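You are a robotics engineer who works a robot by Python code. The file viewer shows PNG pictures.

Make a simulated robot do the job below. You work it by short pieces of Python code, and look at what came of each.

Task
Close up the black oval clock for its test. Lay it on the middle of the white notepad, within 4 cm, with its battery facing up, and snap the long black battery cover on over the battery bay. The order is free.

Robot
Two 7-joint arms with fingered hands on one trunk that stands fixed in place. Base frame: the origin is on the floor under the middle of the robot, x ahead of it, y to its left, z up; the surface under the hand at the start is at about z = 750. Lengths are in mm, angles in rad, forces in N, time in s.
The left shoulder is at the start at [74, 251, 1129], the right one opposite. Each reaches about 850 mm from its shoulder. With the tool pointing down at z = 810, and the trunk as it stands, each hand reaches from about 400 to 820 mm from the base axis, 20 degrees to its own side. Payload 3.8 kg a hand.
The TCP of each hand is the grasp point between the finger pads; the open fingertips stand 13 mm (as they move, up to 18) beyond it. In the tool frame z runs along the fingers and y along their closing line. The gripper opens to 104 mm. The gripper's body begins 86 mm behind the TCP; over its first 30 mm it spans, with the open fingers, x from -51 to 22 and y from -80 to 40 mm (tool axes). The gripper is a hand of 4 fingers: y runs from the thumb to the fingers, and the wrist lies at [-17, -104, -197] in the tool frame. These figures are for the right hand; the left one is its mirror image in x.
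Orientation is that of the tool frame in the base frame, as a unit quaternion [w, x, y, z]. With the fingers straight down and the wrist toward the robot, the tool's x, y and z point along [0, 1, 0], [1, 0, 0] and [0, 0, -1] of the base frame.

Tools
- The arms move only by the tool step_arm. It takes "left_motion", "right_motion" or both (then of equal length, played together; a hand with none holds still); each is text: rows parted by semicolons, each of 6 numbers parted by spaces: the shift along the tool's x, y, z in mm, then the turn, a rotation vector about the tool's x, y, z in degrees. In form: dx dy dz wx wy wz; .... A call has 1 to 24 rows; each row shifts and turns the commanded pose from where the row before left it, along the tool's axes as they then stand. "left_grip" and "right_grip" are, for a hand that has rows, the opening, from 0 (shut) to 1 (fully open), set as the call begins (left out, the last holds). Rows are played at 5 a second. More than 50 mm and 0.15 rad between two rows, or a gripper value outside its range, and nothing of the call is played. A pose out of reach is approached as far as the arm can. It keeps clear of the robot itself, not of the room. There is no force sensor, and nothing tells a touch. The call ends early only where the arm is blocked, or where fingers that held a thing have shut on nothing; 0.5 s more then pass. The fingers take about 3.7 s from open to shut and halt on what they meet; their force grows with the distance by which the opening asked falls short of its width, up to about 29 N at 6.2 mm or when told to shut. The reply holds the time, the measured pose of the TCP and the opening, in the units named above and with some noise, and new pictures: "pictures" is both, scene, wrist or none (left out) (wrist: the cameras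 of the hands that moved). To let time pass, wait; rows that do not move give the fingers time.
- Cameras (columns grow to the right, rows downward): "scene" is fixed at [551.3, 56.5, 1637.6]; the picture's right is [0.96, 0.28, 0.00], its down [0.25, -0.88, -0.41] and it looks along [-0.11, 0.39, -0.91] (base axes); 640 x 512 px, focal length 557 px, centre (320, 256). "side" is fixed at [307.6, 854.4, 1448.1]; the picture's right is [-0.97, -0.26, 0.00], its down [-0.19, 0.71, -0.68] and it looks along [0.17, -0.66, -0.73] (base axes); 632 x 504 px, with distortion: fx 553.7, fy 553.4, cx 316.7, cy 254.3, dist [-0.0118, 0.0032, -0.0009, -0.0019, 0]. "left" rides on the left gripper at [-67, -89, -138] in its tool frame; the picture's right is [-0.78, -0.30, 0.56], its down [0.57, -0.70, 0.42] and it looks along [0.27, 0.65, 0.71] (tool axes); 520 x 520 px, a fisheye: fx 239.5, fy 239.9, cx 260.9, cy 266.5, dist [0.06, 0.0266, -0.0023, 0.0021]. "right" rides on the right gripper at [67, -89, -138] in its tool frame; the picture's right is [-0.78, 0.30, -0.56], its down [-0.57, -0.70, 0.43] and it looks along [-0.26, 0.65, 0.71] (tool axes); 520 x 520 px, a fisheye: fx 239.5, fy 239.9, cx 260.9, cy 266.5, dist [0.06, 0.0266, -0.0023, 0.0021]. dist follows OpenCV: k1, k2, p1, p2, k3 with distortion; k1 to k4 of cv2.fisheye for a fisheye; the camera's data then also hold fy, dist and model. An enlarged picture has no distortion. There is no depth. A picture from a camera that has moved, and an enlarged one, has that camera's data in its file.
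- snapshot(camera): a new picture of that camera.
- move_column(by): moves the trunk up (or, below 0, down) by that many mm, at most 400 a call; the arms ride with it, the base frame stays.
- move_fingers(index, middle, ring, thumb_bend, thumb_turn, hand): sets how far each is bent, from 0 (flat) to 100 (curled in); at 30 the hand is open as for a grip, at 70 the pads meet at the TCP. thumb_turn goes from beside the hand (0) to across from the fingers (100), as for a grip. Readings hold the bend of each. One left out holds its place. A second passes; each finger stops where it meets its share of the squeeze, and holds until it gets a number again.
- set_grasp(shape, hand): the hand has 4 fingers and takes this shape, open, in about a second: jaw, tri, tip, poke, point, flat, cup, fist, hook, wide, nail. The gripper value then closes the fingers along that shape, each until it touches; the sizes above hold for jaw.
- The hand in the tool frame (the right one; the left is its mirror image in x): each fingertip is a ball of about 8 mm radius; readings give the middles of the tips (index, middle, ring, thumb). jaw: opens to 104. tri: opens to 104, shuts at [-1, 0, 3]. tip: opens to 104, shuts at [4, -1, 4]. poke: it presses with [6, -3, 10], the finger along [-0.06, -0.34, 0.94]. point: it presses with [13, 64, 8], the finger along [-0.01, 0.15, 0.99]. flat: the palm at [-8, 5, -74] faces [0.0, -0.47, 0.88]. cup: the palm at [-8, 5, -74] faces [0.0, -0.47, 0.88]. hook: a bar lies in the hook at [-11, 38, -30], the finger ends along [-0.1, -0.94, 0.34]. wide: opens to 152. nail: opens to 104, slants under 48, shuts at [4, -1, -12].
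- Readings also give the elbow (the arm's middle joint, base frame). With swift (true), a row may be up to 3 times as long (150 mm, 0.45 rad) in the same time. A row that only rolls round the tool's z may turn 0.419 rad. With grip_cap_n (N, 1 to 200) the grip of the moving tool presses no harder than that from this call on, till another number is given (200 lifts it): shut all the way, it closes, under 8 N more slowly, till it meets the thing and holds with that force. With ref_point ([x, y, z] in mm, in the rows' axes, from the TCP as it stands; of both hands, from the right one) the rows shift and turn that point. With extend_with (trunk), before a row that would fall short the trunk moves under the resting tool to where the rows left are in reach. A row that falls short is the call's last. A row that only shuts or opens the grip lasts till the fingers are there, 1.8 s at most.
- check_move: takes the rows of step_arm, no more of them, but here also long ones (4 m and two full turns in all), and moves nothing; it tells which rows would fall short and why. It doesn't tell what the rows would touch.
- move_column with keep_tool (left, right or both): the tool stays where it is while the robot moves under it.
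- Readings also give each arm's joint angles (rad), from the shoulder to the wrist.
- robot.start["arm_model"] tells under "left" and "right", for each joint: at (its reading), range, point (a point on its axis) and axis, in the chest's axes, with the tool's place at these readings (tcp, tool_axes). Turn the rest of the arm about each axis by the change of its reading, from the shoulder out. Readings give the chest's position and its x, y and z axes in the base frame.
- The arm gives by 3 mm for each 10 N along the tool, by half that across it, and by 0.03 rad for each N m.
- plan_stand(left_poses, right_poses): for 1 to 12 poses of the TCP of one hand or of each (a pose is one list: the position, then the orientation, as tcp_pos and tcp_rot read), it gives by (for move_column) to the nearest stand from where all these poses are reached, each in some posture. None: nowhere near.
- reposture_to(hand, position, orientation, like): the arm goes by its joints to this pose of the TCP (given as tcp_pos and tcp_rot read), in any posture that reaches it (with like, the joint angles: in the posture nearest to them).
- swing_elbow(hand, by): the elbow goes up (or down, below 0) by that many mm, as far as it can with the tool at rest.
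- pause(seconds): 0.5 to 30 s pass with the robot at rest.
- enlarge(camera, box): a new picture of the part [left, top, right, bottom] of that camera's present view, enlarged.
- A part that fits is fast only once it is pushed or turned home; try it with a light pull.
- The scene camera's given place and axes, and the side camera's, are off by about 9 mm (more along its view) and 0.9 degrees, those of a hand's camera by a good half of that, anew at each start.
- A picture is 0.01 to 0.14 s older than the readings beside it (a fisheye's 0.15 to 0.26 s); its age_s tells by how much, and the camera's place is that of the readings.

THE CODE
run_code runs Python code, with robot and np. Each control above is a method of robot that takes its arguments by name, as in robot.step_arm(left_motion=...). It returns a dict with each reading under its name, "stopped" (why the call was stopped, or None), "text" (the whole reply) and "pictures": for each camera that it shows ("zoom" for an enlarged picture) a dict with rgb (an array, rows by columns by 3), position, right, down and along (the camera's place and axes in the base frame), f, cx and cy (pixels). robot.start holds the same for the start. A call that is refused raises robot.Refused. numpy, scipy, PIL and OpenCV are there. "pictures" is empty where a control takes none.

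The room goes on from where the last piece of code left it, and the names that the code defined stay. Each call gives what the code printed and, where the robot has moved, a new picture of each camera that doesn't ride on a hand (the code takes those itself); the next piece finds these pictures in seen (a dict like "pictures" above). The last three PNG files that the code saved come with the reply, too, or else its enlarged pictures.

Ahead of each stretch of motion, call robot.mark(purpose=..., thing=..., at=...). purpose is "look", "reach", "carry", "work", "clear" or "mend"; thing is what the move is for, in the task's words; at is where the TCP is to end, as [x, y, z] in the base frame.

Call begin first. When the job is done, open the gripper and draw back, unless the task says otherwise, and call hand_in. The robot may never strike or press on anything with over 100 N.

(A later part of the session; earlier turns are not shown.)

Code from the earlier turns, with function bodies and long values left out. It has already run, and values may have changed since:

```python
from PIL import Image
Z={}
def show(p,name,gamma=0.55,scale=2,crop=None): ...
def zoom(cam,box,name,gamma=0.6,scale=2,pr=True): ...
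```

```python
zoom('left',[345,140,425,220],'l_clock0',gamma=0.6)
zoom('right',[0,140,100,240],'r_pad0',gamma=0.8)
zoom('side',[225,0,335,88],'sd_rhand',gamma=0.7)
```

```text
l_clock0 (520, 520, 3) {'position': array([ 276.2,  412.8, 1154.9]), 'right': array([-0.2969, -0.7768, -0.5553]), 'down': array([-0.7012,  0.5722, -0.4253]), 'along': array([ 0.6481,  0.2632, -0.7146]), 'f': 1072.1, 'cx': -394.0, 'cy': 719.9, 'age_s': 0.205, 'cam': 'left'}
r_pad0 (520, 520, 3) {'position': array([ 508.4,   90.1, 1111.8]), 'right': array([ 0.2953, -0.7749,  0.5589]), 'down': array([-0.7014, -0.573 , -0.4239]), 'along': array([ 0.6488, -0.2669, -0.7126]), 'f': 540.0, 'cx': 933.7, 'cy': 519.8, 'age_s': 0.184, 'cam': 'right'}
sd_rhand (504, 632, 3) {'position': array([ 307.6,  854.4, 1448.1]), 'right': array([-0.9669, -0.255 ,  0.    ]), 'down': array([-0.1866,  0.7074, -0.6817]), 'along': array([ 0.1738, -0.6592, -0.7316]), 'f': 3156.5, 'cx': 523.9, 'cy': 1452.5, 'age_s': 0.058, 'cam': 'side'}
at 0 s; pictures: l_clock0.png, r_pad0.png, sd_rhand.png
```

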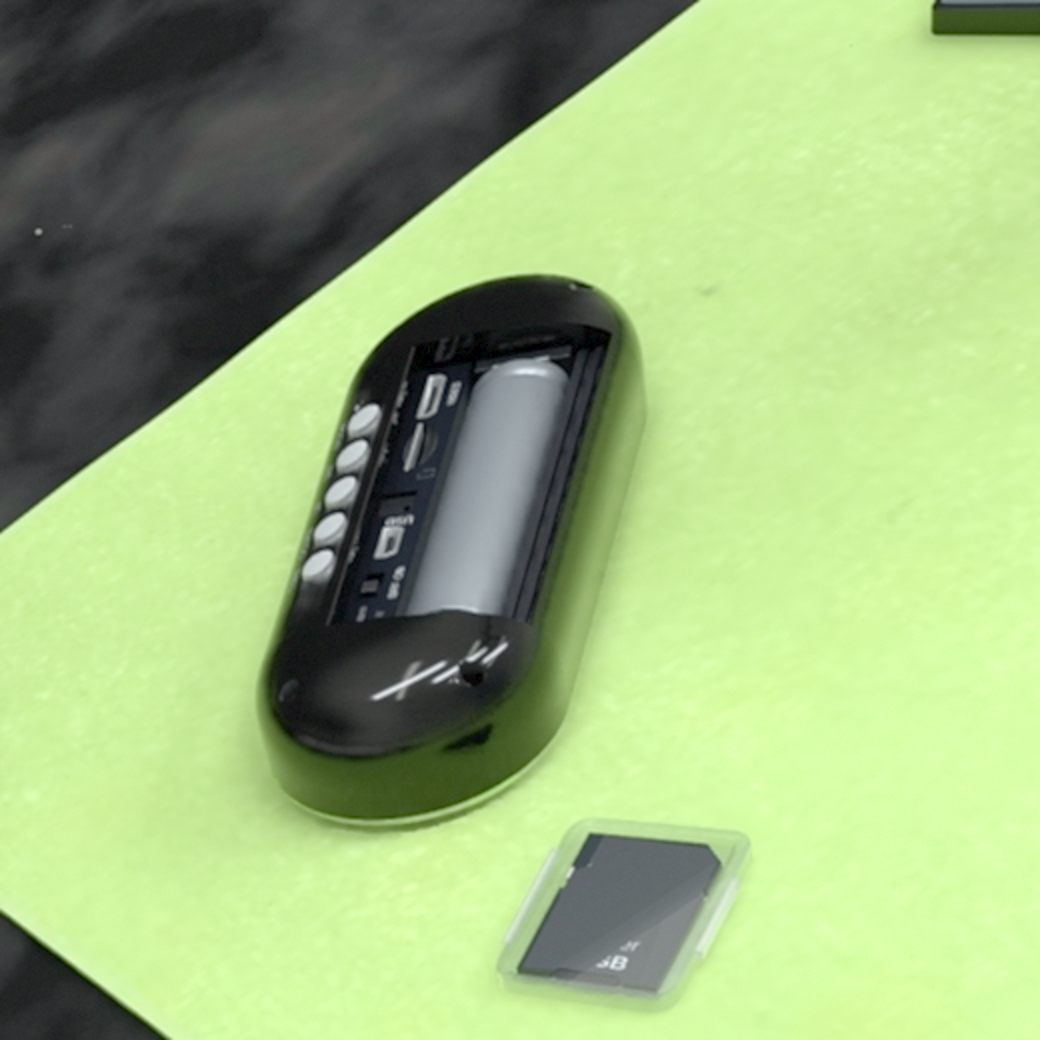

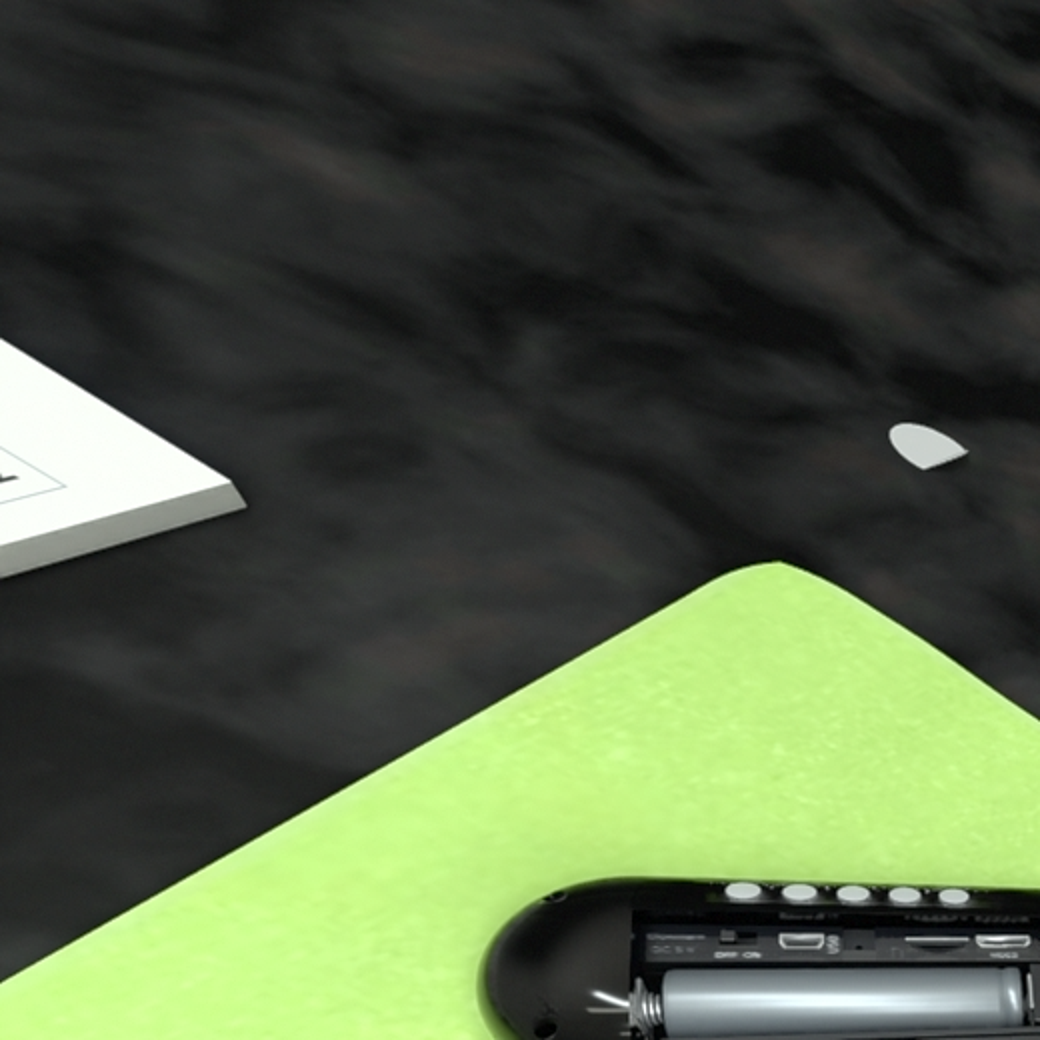

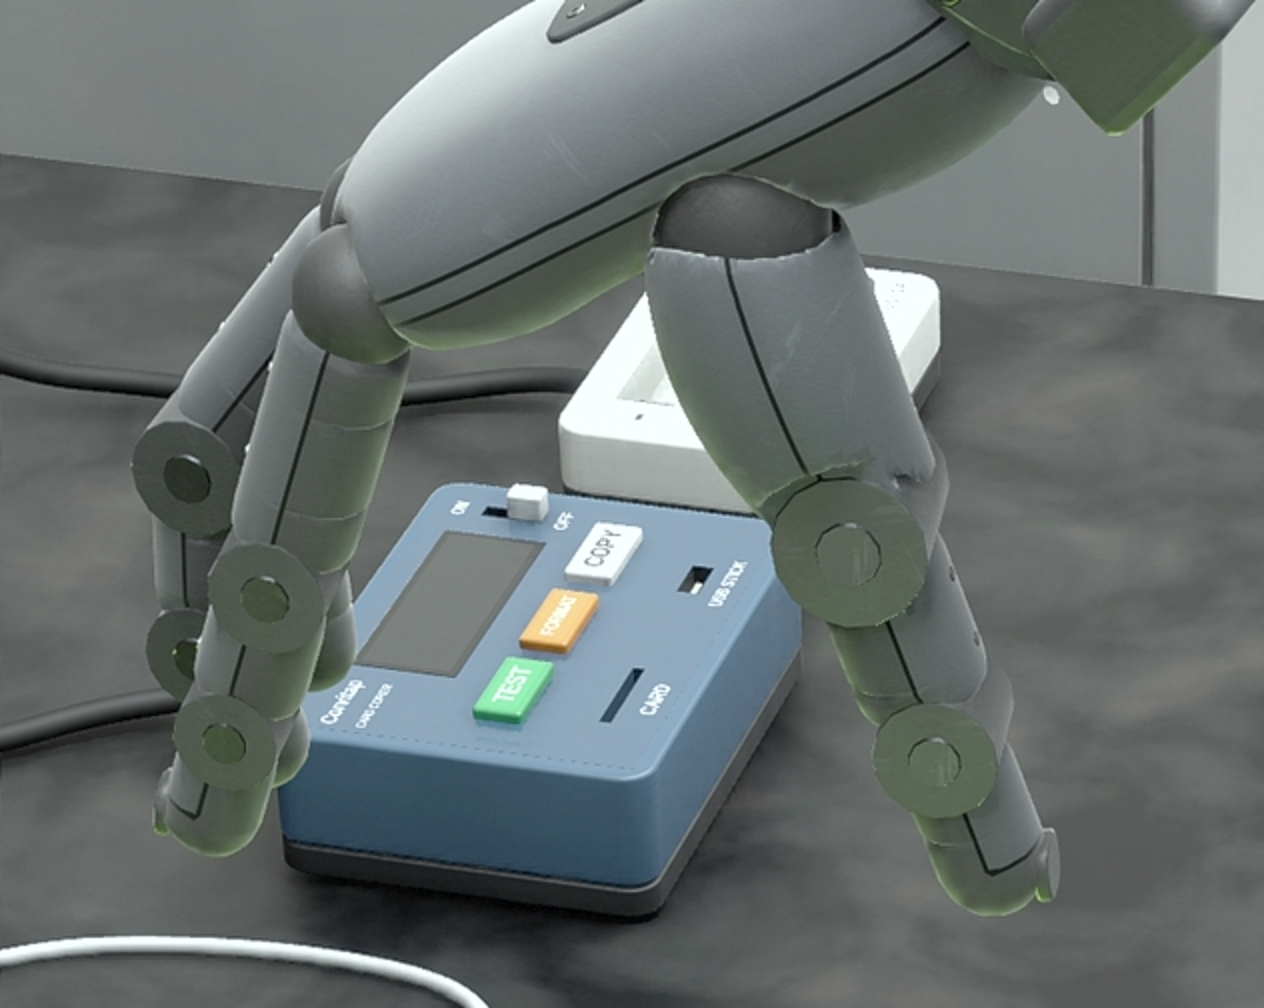

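```python
zoom('scene',[225,90,345,186],'sc_lhand',gamma=0.7)
zoom('side',[270,195,430,323],'sd_lhand',gamma=0.7)
zoom('left',[170,230,370,430],'l_tips0',gamma=0.7)
```

```text
sc_lhand (512, 640, 3) {'position': array([ 551.3,   56.5, 1637.6]), 'right': array([0.9603, 0.2789, 0.    ]), 'down': array([ 0.2543, -0.8756, -0.4107]), 'along': array([-0.1145,  0.3944, -0.9118]), 'f': 2969.7, 'cx': 506.7, 'cy': 885.3, 'age_s': 0.067, 'cam': 'scene'}
sd_lhand (504, 632, 3) {'position': array([ 307.6,  854.4, 1448.1]), 'right': array([-0.9669, -0.255 ,  0.    ]), 'down': array([-0.1866,  0.7074, -0.6817]), 'along': array([ 0.1738, -0.6592, -0.7316]), 'f': 2177.3, 'cx': 184.5, 'cy': 233.3, 'age_s': 0.058, 'cam': 'side'}
l_tips0 (520, 520, 3) {'position': array([ 276.2,  412.8, 1154.9]), 'right': array([-0.2969, -0.7768, -0.5553]), 'down': array([-0.7012,  0.5722, -0.4253]), 'along': array([ 0.6481,  0.2632, -0.7146]), 'f': 517.3, 'cx': 233.6, 'cy': 87.7, 'age_s': 0.205, 'cam': 'left'}
at 0 s; pictures: sc_lhand.png, sd_lhand.png, l_tips0.png
```

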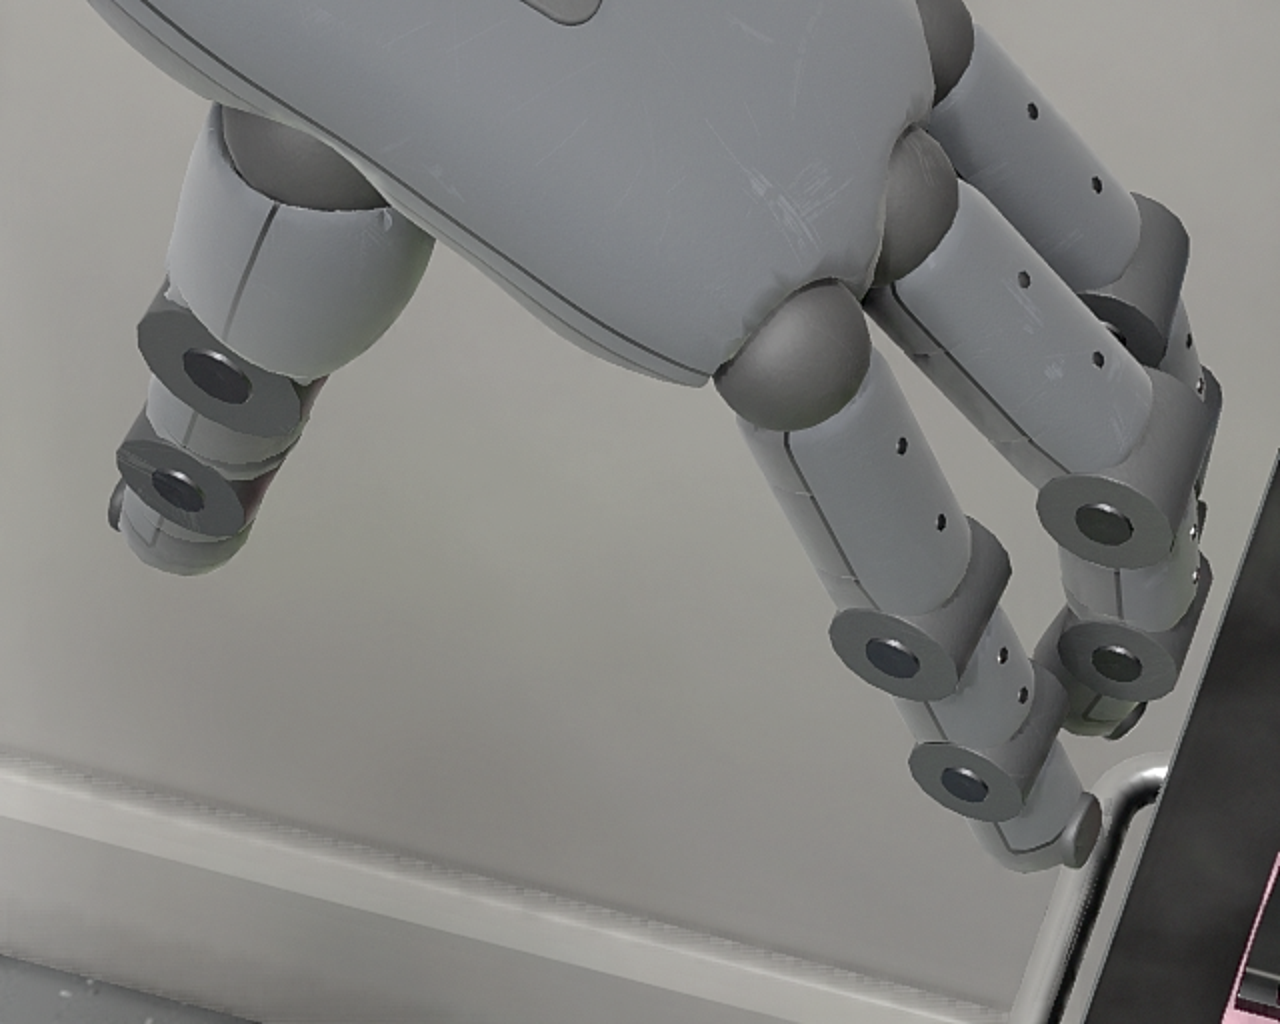

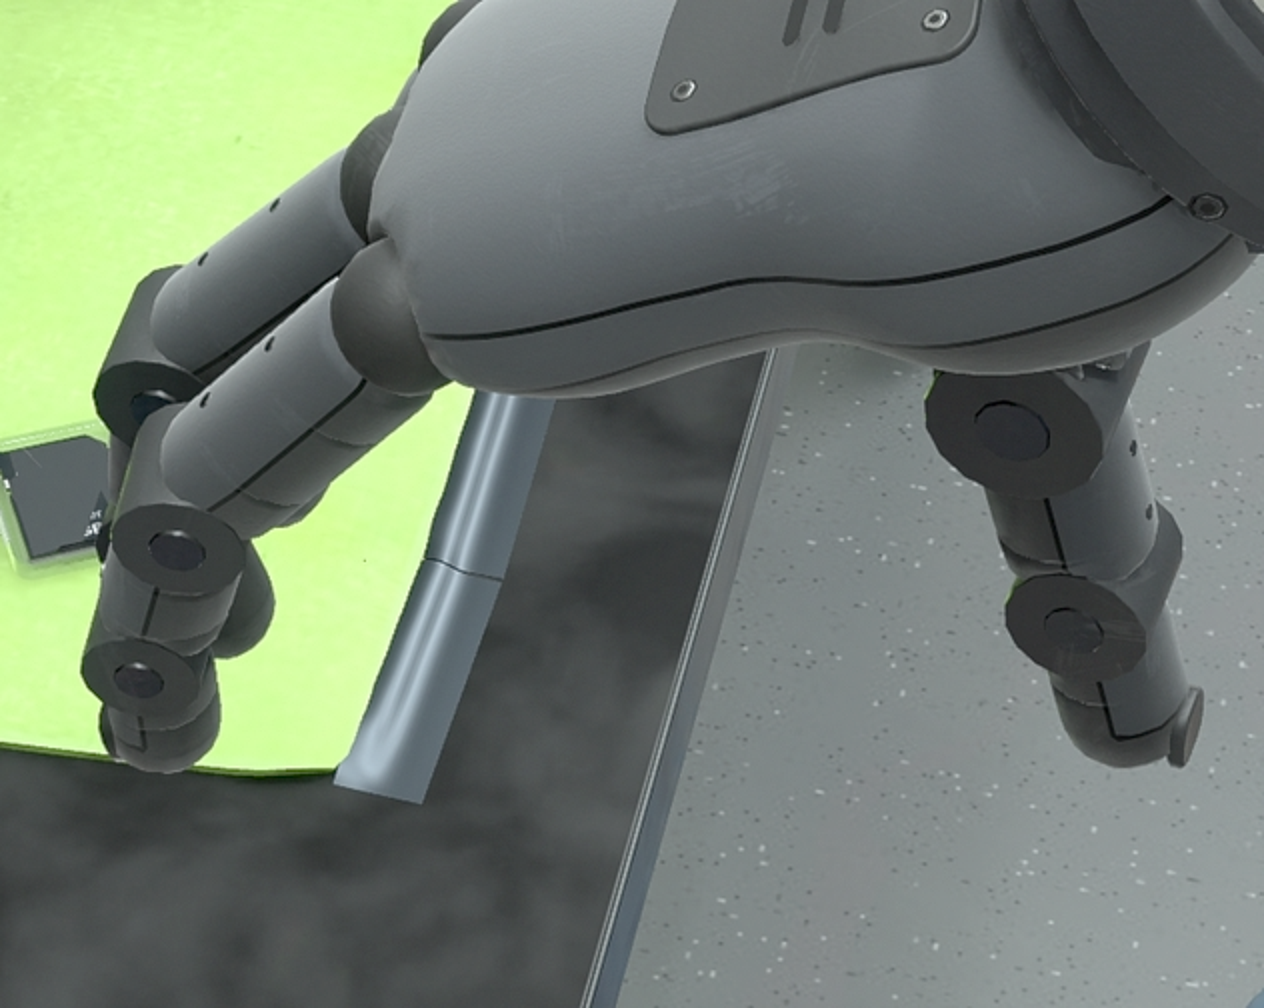

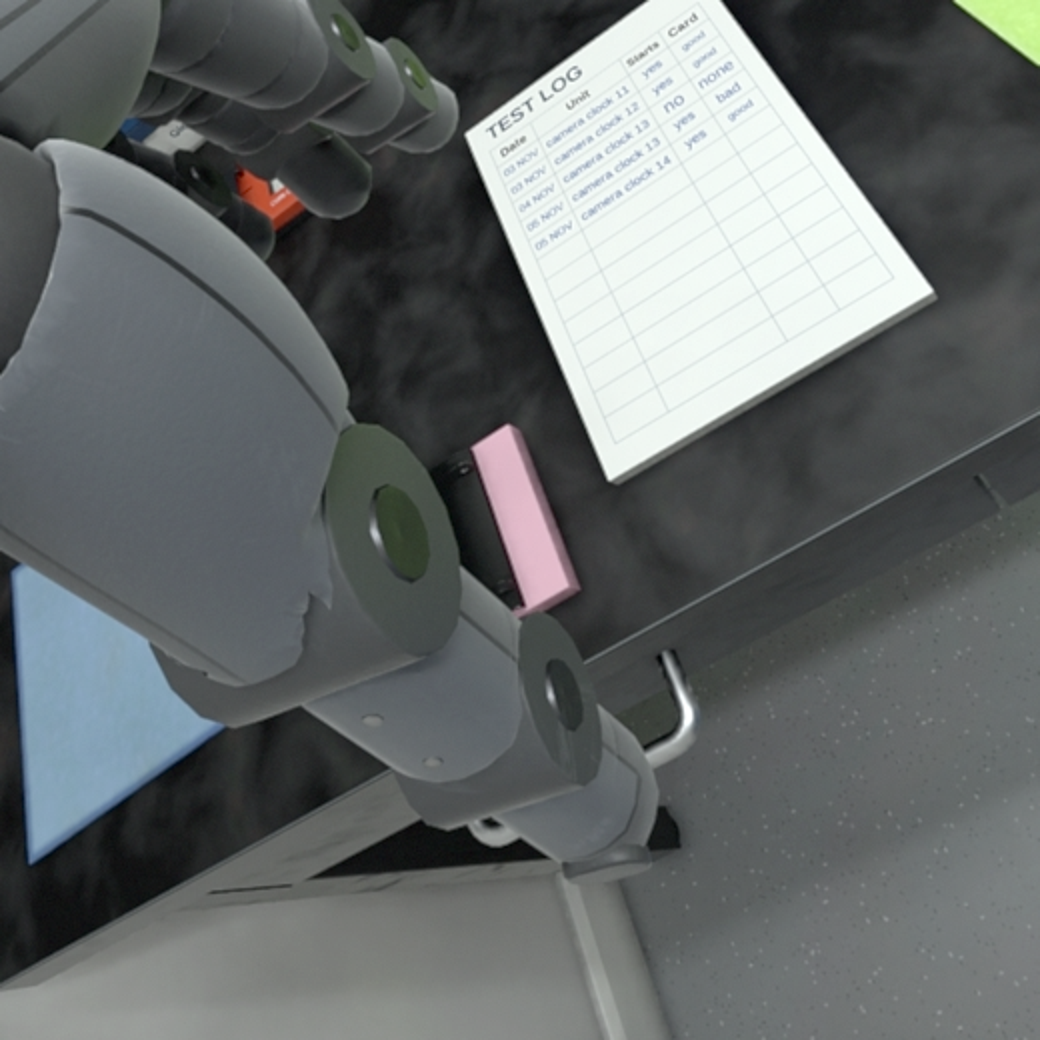

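```python
from scipy.spatial.transform import Rotation as Rot
from scipy.optimize import least_squares
np.set_printoptions(precision=2,suppress=True,linewidth=150)
def q2R(q): return Rot.from_quat([q[1],q[2],q[3],q[0]]).as_matrix()
def R2q(R):
    q=Rot.from_matrix(R).as_quat(); return [float(q[3]),float(q[0]),float(q[1]),float(q[2])]
S=robot.start
def tipw(r,hand,i): return np.array(r[hand+'_tcp_pos'])+q2R(r[hand+'_tcp_rot'])@np.array(r[hand+'_fingertips'][i])
OBS=[]
def ob(img,d,s=1.5):
    for k,(x,y) in d.items(): OBS.append((k,img,x,y,s))
# pad corners: A near-left(-x,+y), B far-left, C far-right, D near-right ; g* grid corners
ob('sc_pad',dict(A=(271,89),B=(1203,347),C=(1057,969),D=(72,679),gA=(315,138),gB=(1099,356),gC=(967,901),gD=(141,659),Cb=(1051,982),Db=(73,694)))
ob('sd_pad',dict(A=(991,906),B=(51,654),C=(359,119),D=(1201,316),gA=(947,850),gB=(161,640),gC=(423,166),gD=(1137,334),Ab=(993,922)))
ob('l_pad0',dict(A=(329,966),B=(79,369),C=(476,80),D=(887,642),gA=(338,902),gB=(122,399),gC=(482,142),gD=(817,617),Ab=(341,974),Db=(894,652)))
ob('l_cover0',dict(A=(891,388),Ab=(919,402),gA=(913,264),pC=(554,198),pD=(755,742),pDb=(796,753),cD=(613,810)),2)
ob('r_pad0',dict(C=(231,480),Cb=(247,507),gC=(66,486),b1=(743,890),b5=(953,897)))
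ob('sc_cover',dict(pA=(416,158),pB=(1032,315),pC=(873,845),pD=(241,678),pDb=(238,723),cA=(381,289),cB=(981,440),cD=(299,537)),2)
ob('sd_cover',dict(pB=(93,943),pC=(401,153),pD=(1158,351),cA=(961,935),cB=(190,720)),2)
ob('sc_clock',dict(b1=(674,283),b2=(712,354),b3=(750,425),b4=(788,496),b5=(827,569),hole=(664,477)))
ob('sd_clock',dict(b1=(543,521),b2=(518,479),b3=(494,436),b4=(470,395),b5=(446,354),hole=(574,446)))
ob('r_clock0',dict(b1=(474,406),b2=(543,407.5),b3=(611,409),b4=(675,411),b5=(736,412),hole=(619,476)))
ob('l_clock0',dict(b1=(318,565),b2=(329,527),b3=(341,491),b4=(352,455),b5=(364,419),hole=(408,508)))
KNOWN={'Lth':(tipw(S,'left',3),1.0),'Lix':(tipw(S,'left',0),1.0),'Lrg':(tipw(S,'left',2),1.0),'Lmd':(tipw(S,'left',1),1.0),'Rth':(tipw(S,'right',3),1.0),'Rix':(tipw(S,'right',0),1.0)}
ob('sc_lhand',dict(Lth=(186,512),Lix=(1030,817)),6)
ob('sd_lhand',dict(Lth=(1120,704),Lrg=(162,715),Lmd=(220,603)),6)
ob('sd_rhand',dict(Rth=(990,860),Rix=(215,808)),6)
ob('l_tips0',dict(Lix=(420,115),Lmd=(332,180)),5)
CAMS=['scene','side','left','right']
CAL={c:np.zeros(6) for c in CAMS}
VIEWERR={}
def campose(p,cal=None,ve=None):
    R=np.array([p['right'],p['down'],p['along']]).T
    U,_,Vt=np.linalg.svd(R); R=U@Vt
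    c=(CAL if cal is None else cal)[p['cam']]
    e=(VIEWERR if ve is None else ve).get(p.get('view'),np.zeros(6))
    return np.array(p['position'])+R@(c[:3]+e[:3]), R@Rot.from_rotvec(c[3:]+e[3:]).as_matrix()
def proj(img,P,cal=None,ve=None):
    p=Z[img]; t,R=campose(p,cal,ve); q=(np.array(P)-t)@R
    return 2*np.stack([p['f']*q[...,0]/q[...,2]+p['cx'],p['f']*q[...,1]/q[...,2]+p['cy']],-1)-0.5
def ray(img,x,y):
    p=Z[img]; t,R=campose(p); d=R@np.array([((x+.5)/2-p['cx'])/p['f'],((y+.5)/2-p['cy'])/p['f'],1]); return t,d/np.linalg.norm(d)
def onz(img,x,y,z):
    t,d=ray(img,x,y); return t+d*(z-t[2])/d[2]
def tri(*o):
    A=np.zeros((3,3));b=np.zeros(3);rs=[ray(*k) for k in o]
    for t,d in rs:
        M=np.eye(3)-np.outer(d,d);A+=M;b+=M@t
    P=np.linalg.solve(A,b)
    return P,np.array([np.linalg.norm(np.cross(P-t,d)) for t,d in rs])
LEVEL=[['A','B','C','D','gA','gB','gC','gD'],['Ab','Cb','Db','pDb'],['pA','pB','pC','pD']]
PT={}
def ba(verbose=True):
    global CAL,VIEWERR
    names=sorted({o[0] for o in OBS})
    views=sorted({Z[o[1]]['view'] for o in OBS if 'view' in Z[o[1]]})
    x0=[CAL[c] for c in CAMS]+[VIEWERR.get(v,np.zeros(6)) for v in views]
    for n in names:
        if n in PT: x0.append(PT[n])
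        elif n in KNOWN: x0.append(KNOWN[n][0])
        else: x0.append(tri(*[o[1:4] for o in OBS if o[0]==n])[0])
    x0=np.concatenate(x0); nv=24+6*len(views)
    imgs=sorted({o[1] for o in OBS})
    grp={i:[o for o in OBS if o[1]==i] for i in imgs}
    def unpack(x): return {c:x[6*i:6*i+6] for i,c in enumerate(CAMS)},{v:x[24+6*i:30+6*i] for i,v in enumerate(views)},{n:x[nv+3*i:nv+3+3*i] for i,n in enumerate(names)}
    def res(x):
        cal,ve,P=unpack(x); r=[]
        for i in imgs:
            g=grp[i]; r.append(((proj(i,np.array([P[o[0]] for o in g]),cal,ve)-np.array([o[2:4] for o in g]))/np.array([o[4] for o in g])[:,None]).ravel())
        for c in CAMS:
            s=np.array([5,5,8,.009,.009,.009])*(1 if c in('scene','side') else .55); r.append(cal[c]/s)
        for v in views: r.append(ve[v]/np.array([.3,.3,.3,.0015,.0015,.0015]))
        for n,(K,s) in KNOWN.items():
            if n in P: r.append((P[n]-K)/s)
        for L in LEVEL:
            z=np.array([P[n][2] for n in L if n in P]); r.append((z-z.mean())/.2)
        return np.concatenate(r)
    sol=least_squares(res,x0,x_scale='jac')
    CAL,VIEWERR,P=unpack(sol.x); PT.update(P)
    sd=np.sqrt(np.diag(np.linalg.inv(sol.jac.T@sol.jac))); _,_,SD=unpack(sd)
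    print('cost',2*sol.cost,'dof',len(sol.fun)-len(x0))
    for c in CAMS: print(c,CAL[c][:3],np.degrees(CAL[c][3:]))
    if verbose:
        for n in names: print(n,P[n],SD[n],(P[n]-KNOWN[n][0]) if n in KNOWN else '')
    for o in OBS:
        e=proj(o[1],P[o[0]])-o[2:4]
        if np.linalg.norm(e)>2.2*o[4]: print('big',o,e)
for k,p in Z.items():
    if p.get('cam') in('left','right'): p['view']=p['cam']+'0'
ba()
```

```text
Traceback (most recent call last):
  File "code8", line 91, in <module>
    ba()
    ~~^^
  File "code8", line 62, in ba
    else: x0.append(tri(*[o[1:4] for o in OBS if o[0]==n])[0])
                    ~~~^^^^^^^^^^^^^^^^^^^^^^^^^^^^^^^^^^^
  File "code8", line 50, in tri
    P=np.linalg.solve(A,b)
numpy.linalg.LinAlgError: Singular matrix
at 0 s; pictures: none, as the robot has not moved
```

```python
from collections import Counter
cnt=Counter(o[0] for o in OBS)
OBS[:]=[o for o in OBS if cnt[o[0]]>1 or o[0] in KNOWN]
ba()
for a,b in ['AB','BC','CD','DA']: print(a,b,np.linalg.norm(PT[a]-PT[b]))
print(np.linalg.norm(PT['pB']-PT['pC']),np.linalg.norm(PT['pC']-PT['pD']),np.linalg.norm(PT['cA']-PT['cB']))
```

```text
cost 36.85678520772932 dof 115
scene [ -5.65  -3.48 -10.17] [ 0.77 -0.13 -0.58]
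side [-0.76  0.92 -0.92] [ 0.25 -0.05 -0.07]
left [ 1.58 -1.58  5.16] [ 0.11  0.03 -0.31]
right [ 0.9  -0.4   4.89] [-0.03  0.23 -0.12]
A [451.84 549.51 759.54] [0.84 0.95 1.63] 
Ab [451.79 549.53 752.03] [0.87 0.95 1.68] 
B [661.27 546.83 759.53] [1.47 1.04 1.64] 
C [659.22 399.06 759.59] [1.36 0.91 1.64] 
Cb [659.3  398.93 751.97] [1.38 0.96 1.69] 
D [449.72 401.96 759.52] [0.74 0.78 1.63] 
Db [450.08 401.83 751.95] [0.76 0.79 1.68] 
Lix [ 425.42  466.69 1013.85] [0.73 0.75 0.83] [-0.05 -0.14  0.01]
Lmd [ 425.85  489.71 1013.11] [0.71 0.74 0.79] [-0.28  0.39  0.24]
Lrg [ 426.41  513.27 1016.43] [0.75 0.85 0.9 ] [ 0.01 -0.16  0.13]
Lth [ 306.86  478.84 1015.85] [0.72 0.74 0.79] [ 0.46  0.28 -0.05]
Rix [655.92  35.17 970.97] [0.84 0.94 0.85] [-0.47 -0.13 -0.13]
Rth [537.54  23.35 972.89] [0.81 0.95 0.84] [ 0.04  0.06 -0.08]
b1 [626.52 247.41 787.24] [1.18 1.15 1.62] 
b2 [633.05 240.3  787.29] [1.2  1.18 1.63] 
b3 [639.58 233.08 787.35] [1.23 1.2  1.64] 
b4 [646.07 225.99 787.32] [1.26 1.23 1.65] 
b5 [652.6  218.8  787.32] [1.28 1.26 1.66] 
cA [423.11 637.83 763.19] [0.9  1.2  1.69] 
cB [496.23 637.83 763.39] [1.02 1.21 1.67] 
cD [423.19 602.44 762.55] [0.88 1.18 1.78] 
gA [464.27 540.47 759.56] [0.85 0.92 1.63] 
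gB [640.22 538.   759.57] [1.39 1.01 1.64] 
gC [638.52 408.08 759.55] [1.28 0.89 1.64] 
gD [462.5  410.54 759.59] [0.76 0.78 1.63] 
hole [631.38 225.15 779.98] [1.21 1.23 1.68] 
pB [497.62 657.73 761.69] [1.05 1.28 1.65] 
pC [497.61 582.12 761.69] [0.96 1.03 1.63] 
pD [422.   582.24 761.81] [0.84 1.03 1.63] 
pDb [421.97 582.04 752.04] [0.86 1.08 1.69] 
A B 209.44692546042566
B C 147.78762394270044
C D 209.51721028455015
D A 147.55942408971683
75.61331957156638 75.60636577925791 73.1167632036116
at 0 s; pictures: none, as the robot has not moved
```

```python
u=PT['b5']-PT['b1'];u[2]=0;u/=np.linalg.norm(u); v=np.cross([0,0,1],u); print(u,v,np.degrees(np.arctan2(u[1],u[0])))
Rc0=np.array([u,v,[0,0,1]]).T
def cl(P): return (P-PT['b3'])@Rc0
for n,o in dict(
 top1=[('sc_clock',568,179),('r_clock0',334,428),('l_clock0',327,624)],
 top5=[('sc_clock',857,723),('l_clock0',415,347),('sd_clock',440,262)],
 low1=[('sc_clock',319,308),('r_clock0',341,615)],
 low5=[('sc_clock',605,858),('r_clock0',856,595)],
 s1=[('sc_clock',321,192),('r_clock0',227,577),('sd_clock',848,586),('l_clock0',472,671)],
 s2=[('sc_clock',549,79),('r_clock0',238,412),('sd_clock',632,665),('l_clock0',289,690)],
 s3=[('sc_clock',937,806),('sd_clock',383,243)],
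 s4=[('sc_clock',704,927),('r_clock0',925,560),('sd_clock',590,175),('l_clock0',580,287)],
 ).items():
    P,e=tri(*o); print(n,P,cl(P),e)
show(Z['sd_clock'],'a',gamma=0.4,scale=4,crop=[160,70,470,330])
show(Z['l_clock0'],'b',gamma=0.4,scale=4,crop=[110,130,350,420])
show(Z['r_clock0'],'c',gamma=0.4,scale=3,crop=[60,180,500,360])
```

```text
[ 0.67 -0.74  0.  ] [ 0.74  0.67 -0.  ] -47.64560850401936
top1 [610.3  256.08 788.62] [-36.72  -6.15   1.27] [0.2  0.31 0.15]
top5 [660.12 201.72 788.17] [37.01 -5.95  0.83] [0.1  0.28 0.3 ]
low1 [584.6  232.3  782.55] [-36.46 -41.16  -4.8 ] [0.22 0.22]
low5 [634.69 178.36 780.92] [ 37.15 -40.47  -6.43] [0.05 0.05]
s1 [581.26 246.31 785.04] [-49.07 -34.19  -2.31] [0.35 0.07 0.3  0.23]
s2 [605.49 268.66 784.7 ] [-49.25  -1.22  -2.65] [0.03 0.03 0.04 0.05]
s3 [672.19 195.64 784.13] [49.65 -1.13 -3.22] [0.09 0.09]
s4 [648.02 173.74 784.19] [ 49.54 -33.74  -3.15] [0.3  0.4  0.07 0.73]
at 0 s; pictures: a.png, b.png, c.png
```

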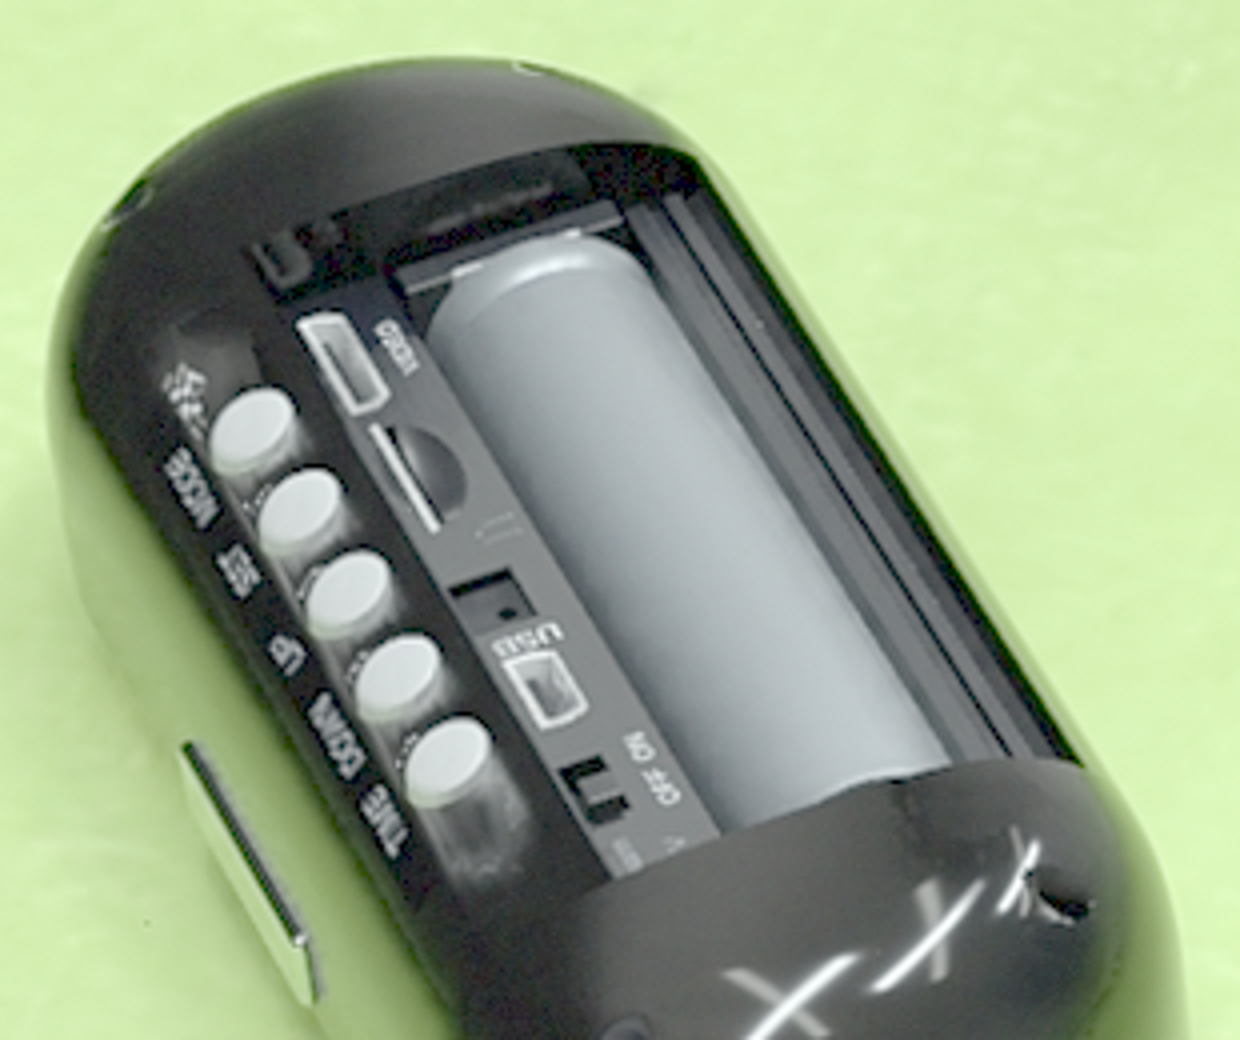

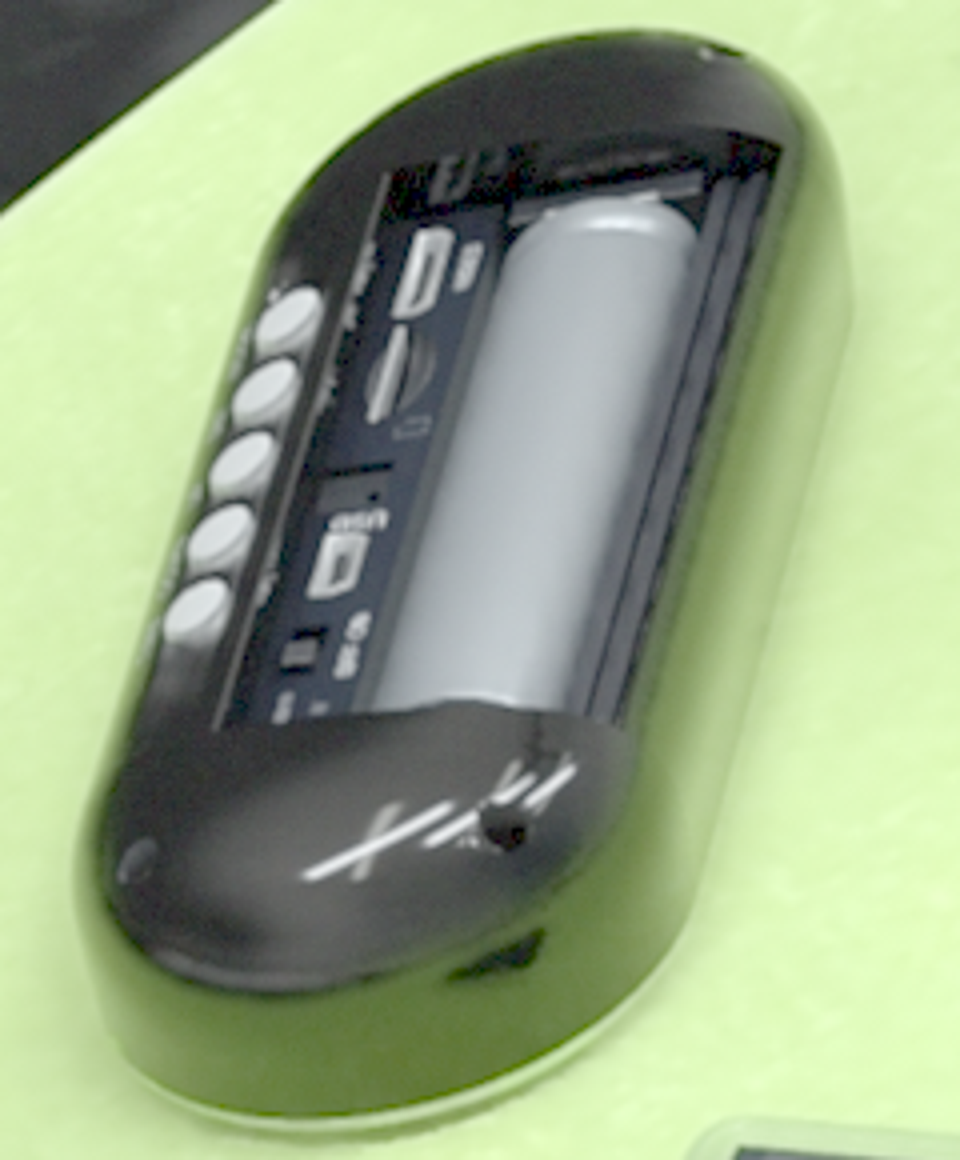

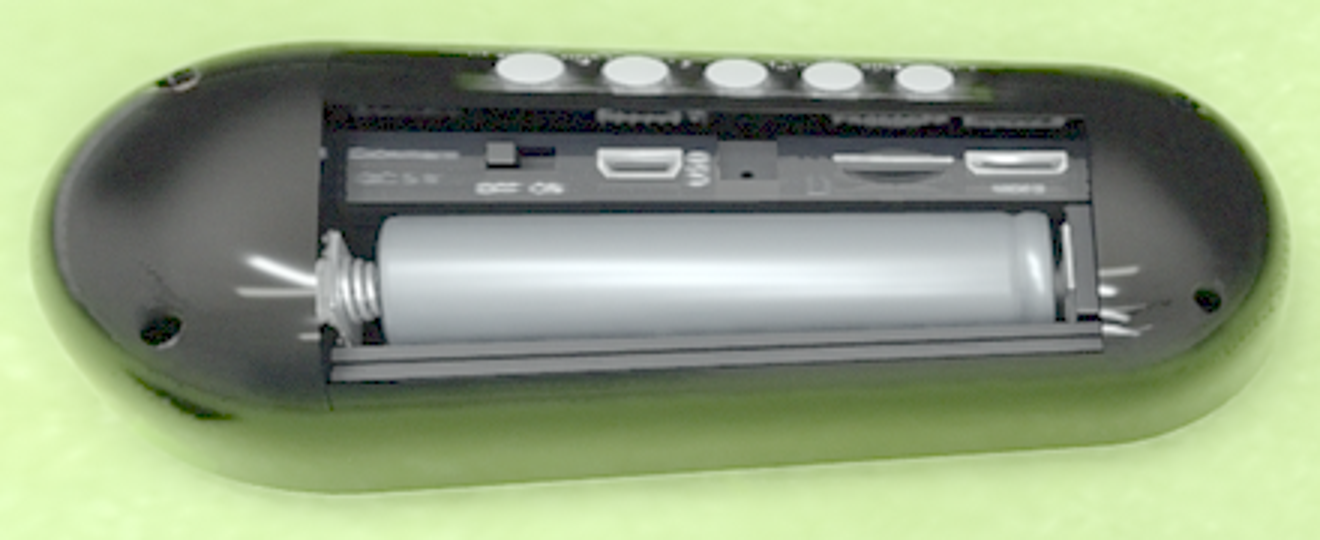

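```python
def onplane(img,x,y,P0,n):
    t,d=ray(img,x,y); n=np.array(n,float); return t+d*((np.array(P0)-t)@n)/(d@n)
O0=PT['b3']-17.6*v
print('bay end profile (v,z)')
for x,y in [(243,245),(330,210),(420,180),(500,157),(580,143),(640,143),(698,155),(280,305),(383,272),(390,270),(612,203),(625,210),(645,203),(668,197),(700,193)]:
    P=onplane('sd_clock',(x/4+160)*2,(y/4+70)*2,PT['b3']+37*u,u); print((x,y),((P-O0)@v).round(1),P[2].round(1))
print('left')
for x,y in [(388,172),(450,154),(520,140),(600,131),(680,129),(740,133),(787,148),(775,172)]:
    P=onplane('l_clock0',(x/4+110)*2,(y/4+130)*2,PT['b3']+37*u,u); print((x,y),((P-O0)@v).round(1),P[2].round(1))
print('cover')
for x,y in [(283,362),(320,335),(350,315),(400,289),(422,282),(432,282)]:
    print(onplane('l_cover0',x,y,[496.25,0,0],[1,0,0]))
for x,y in [(560,823),(600,812),(613,810)]:
    print(onplane('l_cover0',x,y,[423.1,0,0],[1,0,0]))
print('side')
for x,y in [(190,720),(225,605),(283,450),(300,400),(327,352)]:
    print(onplane('sd_cover',x,y,[496.25,0,0],[1,0,0]))
print(tri(('sc_cover',673,376),('sd_cover',580,792)))
print(tri(('sc_cover',413,412),('sd_cover',927,688)))
print(tri(('sc_cover',868,530),('sd_cover',355,533)))
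print(tri(('sc_cover',303,520),('sd_cover',1077,550)))
print(tri(('sc_cover',910,677),('sd_cover',327,352),('l_cover0',422,282)))
print('bottom rim', [ (cl(onz('sd_clock',x,y,754))+[0,17.6,0]) for x,y in [(560,790),(700,838),(850,795)]])
print('snooze',[cl(onplane('sd_clock',x,y,O0+27.5*v,v)) for x,y in [(412,514),(470,612),(475,641)]])
print('outline',[cl(onz('sc_clock',x,y,772))+[0,17.6,0] for x,y in [(300,400),(500,785),(720,280),(920,655),(390,58),(850,975)]])
show(Z['l_cover0'],'a',gamma=0.4,scale=5,crop=[130,110,260,230])
show(Z['sc_cover'],'b',gamma=0.4,scale=3,crop=[130,120,520,370])
show(Z['sd_cover'],'c',gamma=0.4,scale=5,crop=[420,240,600,490])
```

```text
bay end profile (v,z)
(243, 245) 11.5 788.4
(330, 210) 4.7 789.0
(420, 180) -2.4 789.0
(500, 157) -8.6 788.7
(580, 143) -14.8 787.5
(640, 143) -19.4 785.6
(698, 155) -23.7 782.6
(280, 305) 9.6 781.6
(383, 272) 1.5 781.5
(390, 270) 0.9 781.4
(612, 203) -16.6 780.8
(625, 210) -17.5 779.7
(645, 203) -19.1 779.7
(668, 197) -20.9 779.6
(700, 193) -23.4 778.9
left
(388, 172) 11.9 788.1
(450, 154) 6.0 789.0
(520, 140) -0.5 789.2
(600, 131) -7.6 788.5
(680, 129) -14.6 787.0
(740, 133) -19.6 785.2
(787, 148) -23.5 782.3
(775, 172) -22.2 779.6
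cover
[496.25 625.98 766.56]
[496.25 618.93 767.32]
[496.25 613.58 767.5 ]
[496.25 605.92 766.15]
[496.25 603.26 764.55]
[496.25 602.56 763.1 ]
[423.1  607.23 767.89]
[423.1  603.37 764.5 ]
[423.1  602.39 762.95]
side
[496.25 637.85 763.42]
[496.25 628.37 766.51]
[496.25 613.94 767.25]
[496.25 609.44 768.05]
[496.25 603.56 765.35]
(array([459.58, 635.18, 764.62]), array([0.15, 0.15]))
(array([431.98, 619.51, 767.66]), array([0.04, 0.04]))
(array([486.92, 619.45, 767.35]), array([0.1, 0.1]))
(array([423.25, 603.17, 764.94]), array([0.07, 0.07]))
(array([496.31, 603.27, 764.57]), array([0.09, 0.15, 0.07]))
bottom rim [array([-38.44,  26.6 , -33.35]), array([-56.36,  12.37, -33.35]), array([-58.48,  -9.81, -33.35])]
snooze [array([ 16.41,   9.9 , -25.5 ]), array([ -8.01,   9.9 , -24.05]), array([ -7.9 ,   9.9 , -30.16])]
outline [array([-28.78, -29.42, -15.35]), array([ 23.6 , -28.97, -15.35]), array([-18.81,  26.51, -15.35]), array([ 32.68,  26.28, -15.35]), array([-62.37,   1.7 , -15.35]), array([ 61.97,  -0.74, -15.35])]
at 0 s; pictures: a.png, b.png, c.png
```

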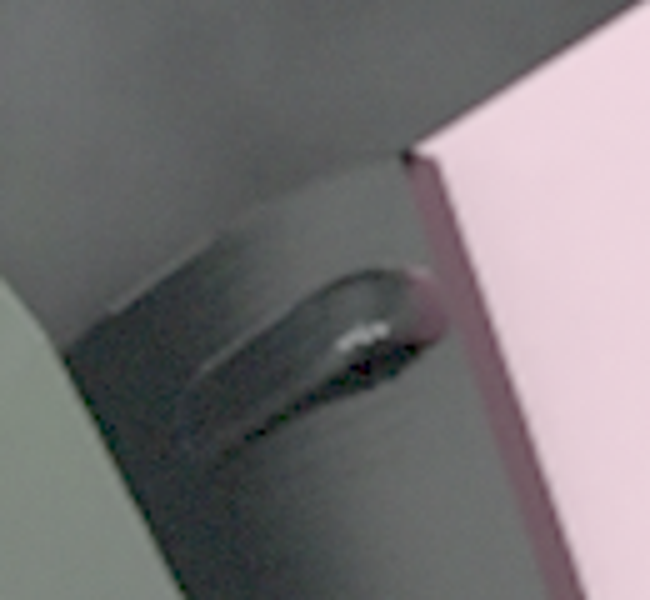

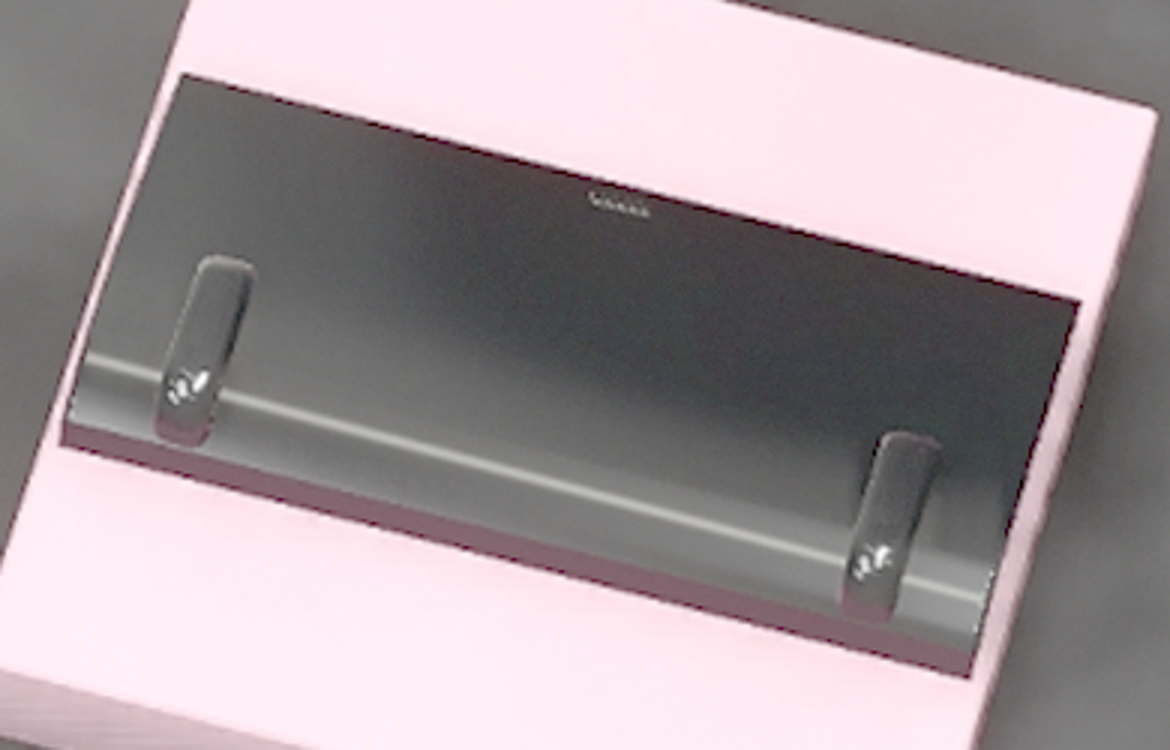

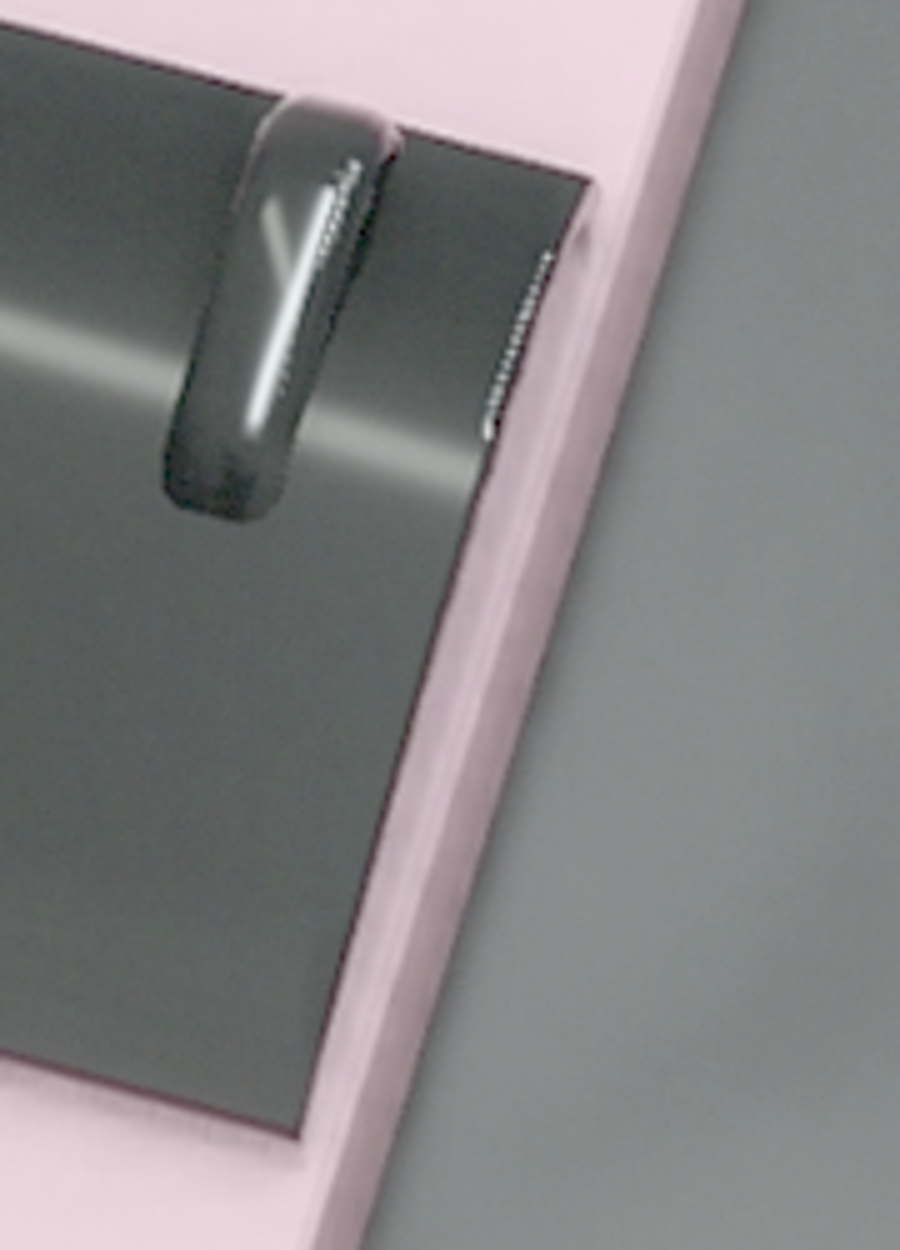

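```python
from scipy.spatial.transform import Slerp
def Ryaw(deg,tilt=0):
    R0=np.array([[0,1,0],[1,0,0],[0,0,-1.]]).T
    return Rot.from_euler('z',deg,degrees=True).as_matrix()@R0@Rot.from_euler('x',tilt,degrees=True).as_matrix()
CMD=[np.array(S['left_tcp_pos'],float),q2R(S['left_tcp_rot'])]
def rows_of(poses,start=None):
    p,R=CMD if start is None else start; out=[]
    for P,Q in poses:
        d=R.T@(np.array(P)-p); w=np.degrees(Rot.from_matrix(R.T@Q).as_rotvec())
        out.append(' '.join('%.3f'%a for a in [*d,*w])); p,R=np.array(P,float),Q
    return '; '.join(out)
def curve(ctrl,R1,n,r0=0.0,r1=1.0,start=None):
    p,R=CMD if start is None else start
    C=np.array([p]+list(ctrl),float)
    def bez(t):
        c=C.copy()
        while len(c)>1: c=c[:-1]*(1-t)+c[1:]*t
        return c[0]
    ts=np.linspace(0,1,400); B=np.array([bez(t) for t in ts]); L=np.r_[0,np.cumsum(np.linalg.norm(np.diff(B,axis=0),axis=1))]+ts*1e-6
    sl=Slerp([0,1],Rot.from_matrix([R,R1])); out=[]
    for i in range(1,n+1):
        a=i/n; s=0.5-0.5*np.cos(np.pi*a)
        b=np.clip((a-r0)/(r1-r0),0,1); b=0.5-0.5*np.cos(np.pi*b)
        out.append((bez(np.interp(s*L[-1],L,ts)),sl(b).as_matrix()))
    return out
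LAST={}
def report(r):
    global LAST; LAST=r
    P=np.array(r['left_tcp_pos']);R=q2R(r['left_tcp_rot'])
    print('t',r['time_s'],'stopped',r['stopped'],'tcp',P,'err',P-CMD[0],'roterr(tool,deg)',np.degrees(Rot.from_matrix(CMD[1].T@R).as_rotvec()),'gap',r['left_finger_gap'])
    print(' tips',np.array(r['left_fingertips']).tolist(),'bend',r['left_bend'],'q',r['left_joint angles'],'elbow',r['left_elbow'])
def go(poses,**kw):
    r=robot.step_arm(left_motion=rows_of(poses),**kw)
    CMD[0],CMD[1]=np.array(poses[-1][0],float),poses[-1][1]
    report(r)
    if r['stopped']: print(r['text'])
    return r
yaw0=np.degrees(np.arctan2(v[1],v[0])); PADC=(PT['A']+PT['B']+PT['C']+PT['D'])/4
print(O0,yaw0,PADC)
pre=np.array([O0[0],O0[1],835.])
path1=curve([[520,330,900],[O0[0]-8,O0[1]+8,875],pre],Ryaw(yaw0),15)
print(robot.check_move(left_motion=rows_of(path1))['text'])
for yw in (20,42,60,90):
    seq=[(pre,Ryaw(yaw0)),([*O0[:2],779],Ryaw(yaw0)),(pre,Ryaw(yaw0)),([*PADC[:2],835],Ryaw(yw)),([*PADC[:2],785],Ryaw(yw)),([*PADC[:2],850],Ryaw(yw)),([459.7,620,850],Ryaw(90)),([459.7,620,775],Ryaw(90)),([459.7,620,850],Ryaw(90)),([*PADC[:2],850],Ryaw(yw,-12)),([*PADC[:2],805],Ryaw(yw,-12))]
    print(yw,robot.check_move(left_motion=rows_of(seq))['text'])
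print(Ryaw(0,-12))
```

```text
[626.57 221.23 787.35] 42.35439149598065 [555.51 474.34 759.55]
every row is in reach
left fingertips at the last pose, as now bent (base frame): [[677.0, 252.0, 833.0], [662.0, 270.0, 832.0], [646.0, 288.0, 836.0], [581.0, 181.0, 834.0]]
20 every row is in reach
left fingertips at the last pose, as now bent (base frame): [[613.0, 483.0, 816.0], [606.0, 505.0, 815.0], [597.0, 527.0, 819.0], [499.0, 454.0, 793.0]]
42 every row is in reach
left fingertips at the last pose, as now bent (base frame): [[605.0, 504.0, 816.0], [591.0, 522.0, 815.0], [574.0, 539.0, 819.0], [511.0, 435.0, 793.0]]
60 every row is in reach
left fingertips at the last pose, as now bent (base frame): [[593.0, 519.0, 816.0], [574.0, 531.0, 815.0], [553.0, 542.0, 819.0], [525.0, 423.0, 793.0]]
90 every row is in reach
left fingertips at the last pose, as now bent (base frame): [[566.0, 532.0, 816.0], [543.0, 534.0, 815.0], [519.0, 533.0, 819.0], [554.0, 416.0, 793.0]]
[[ 0.    0.98  0.21]
 [ 1.    0.    0.  ]
 [ 0.    0.21 -0.98]]
at 0 s; pictures: scene, side
```

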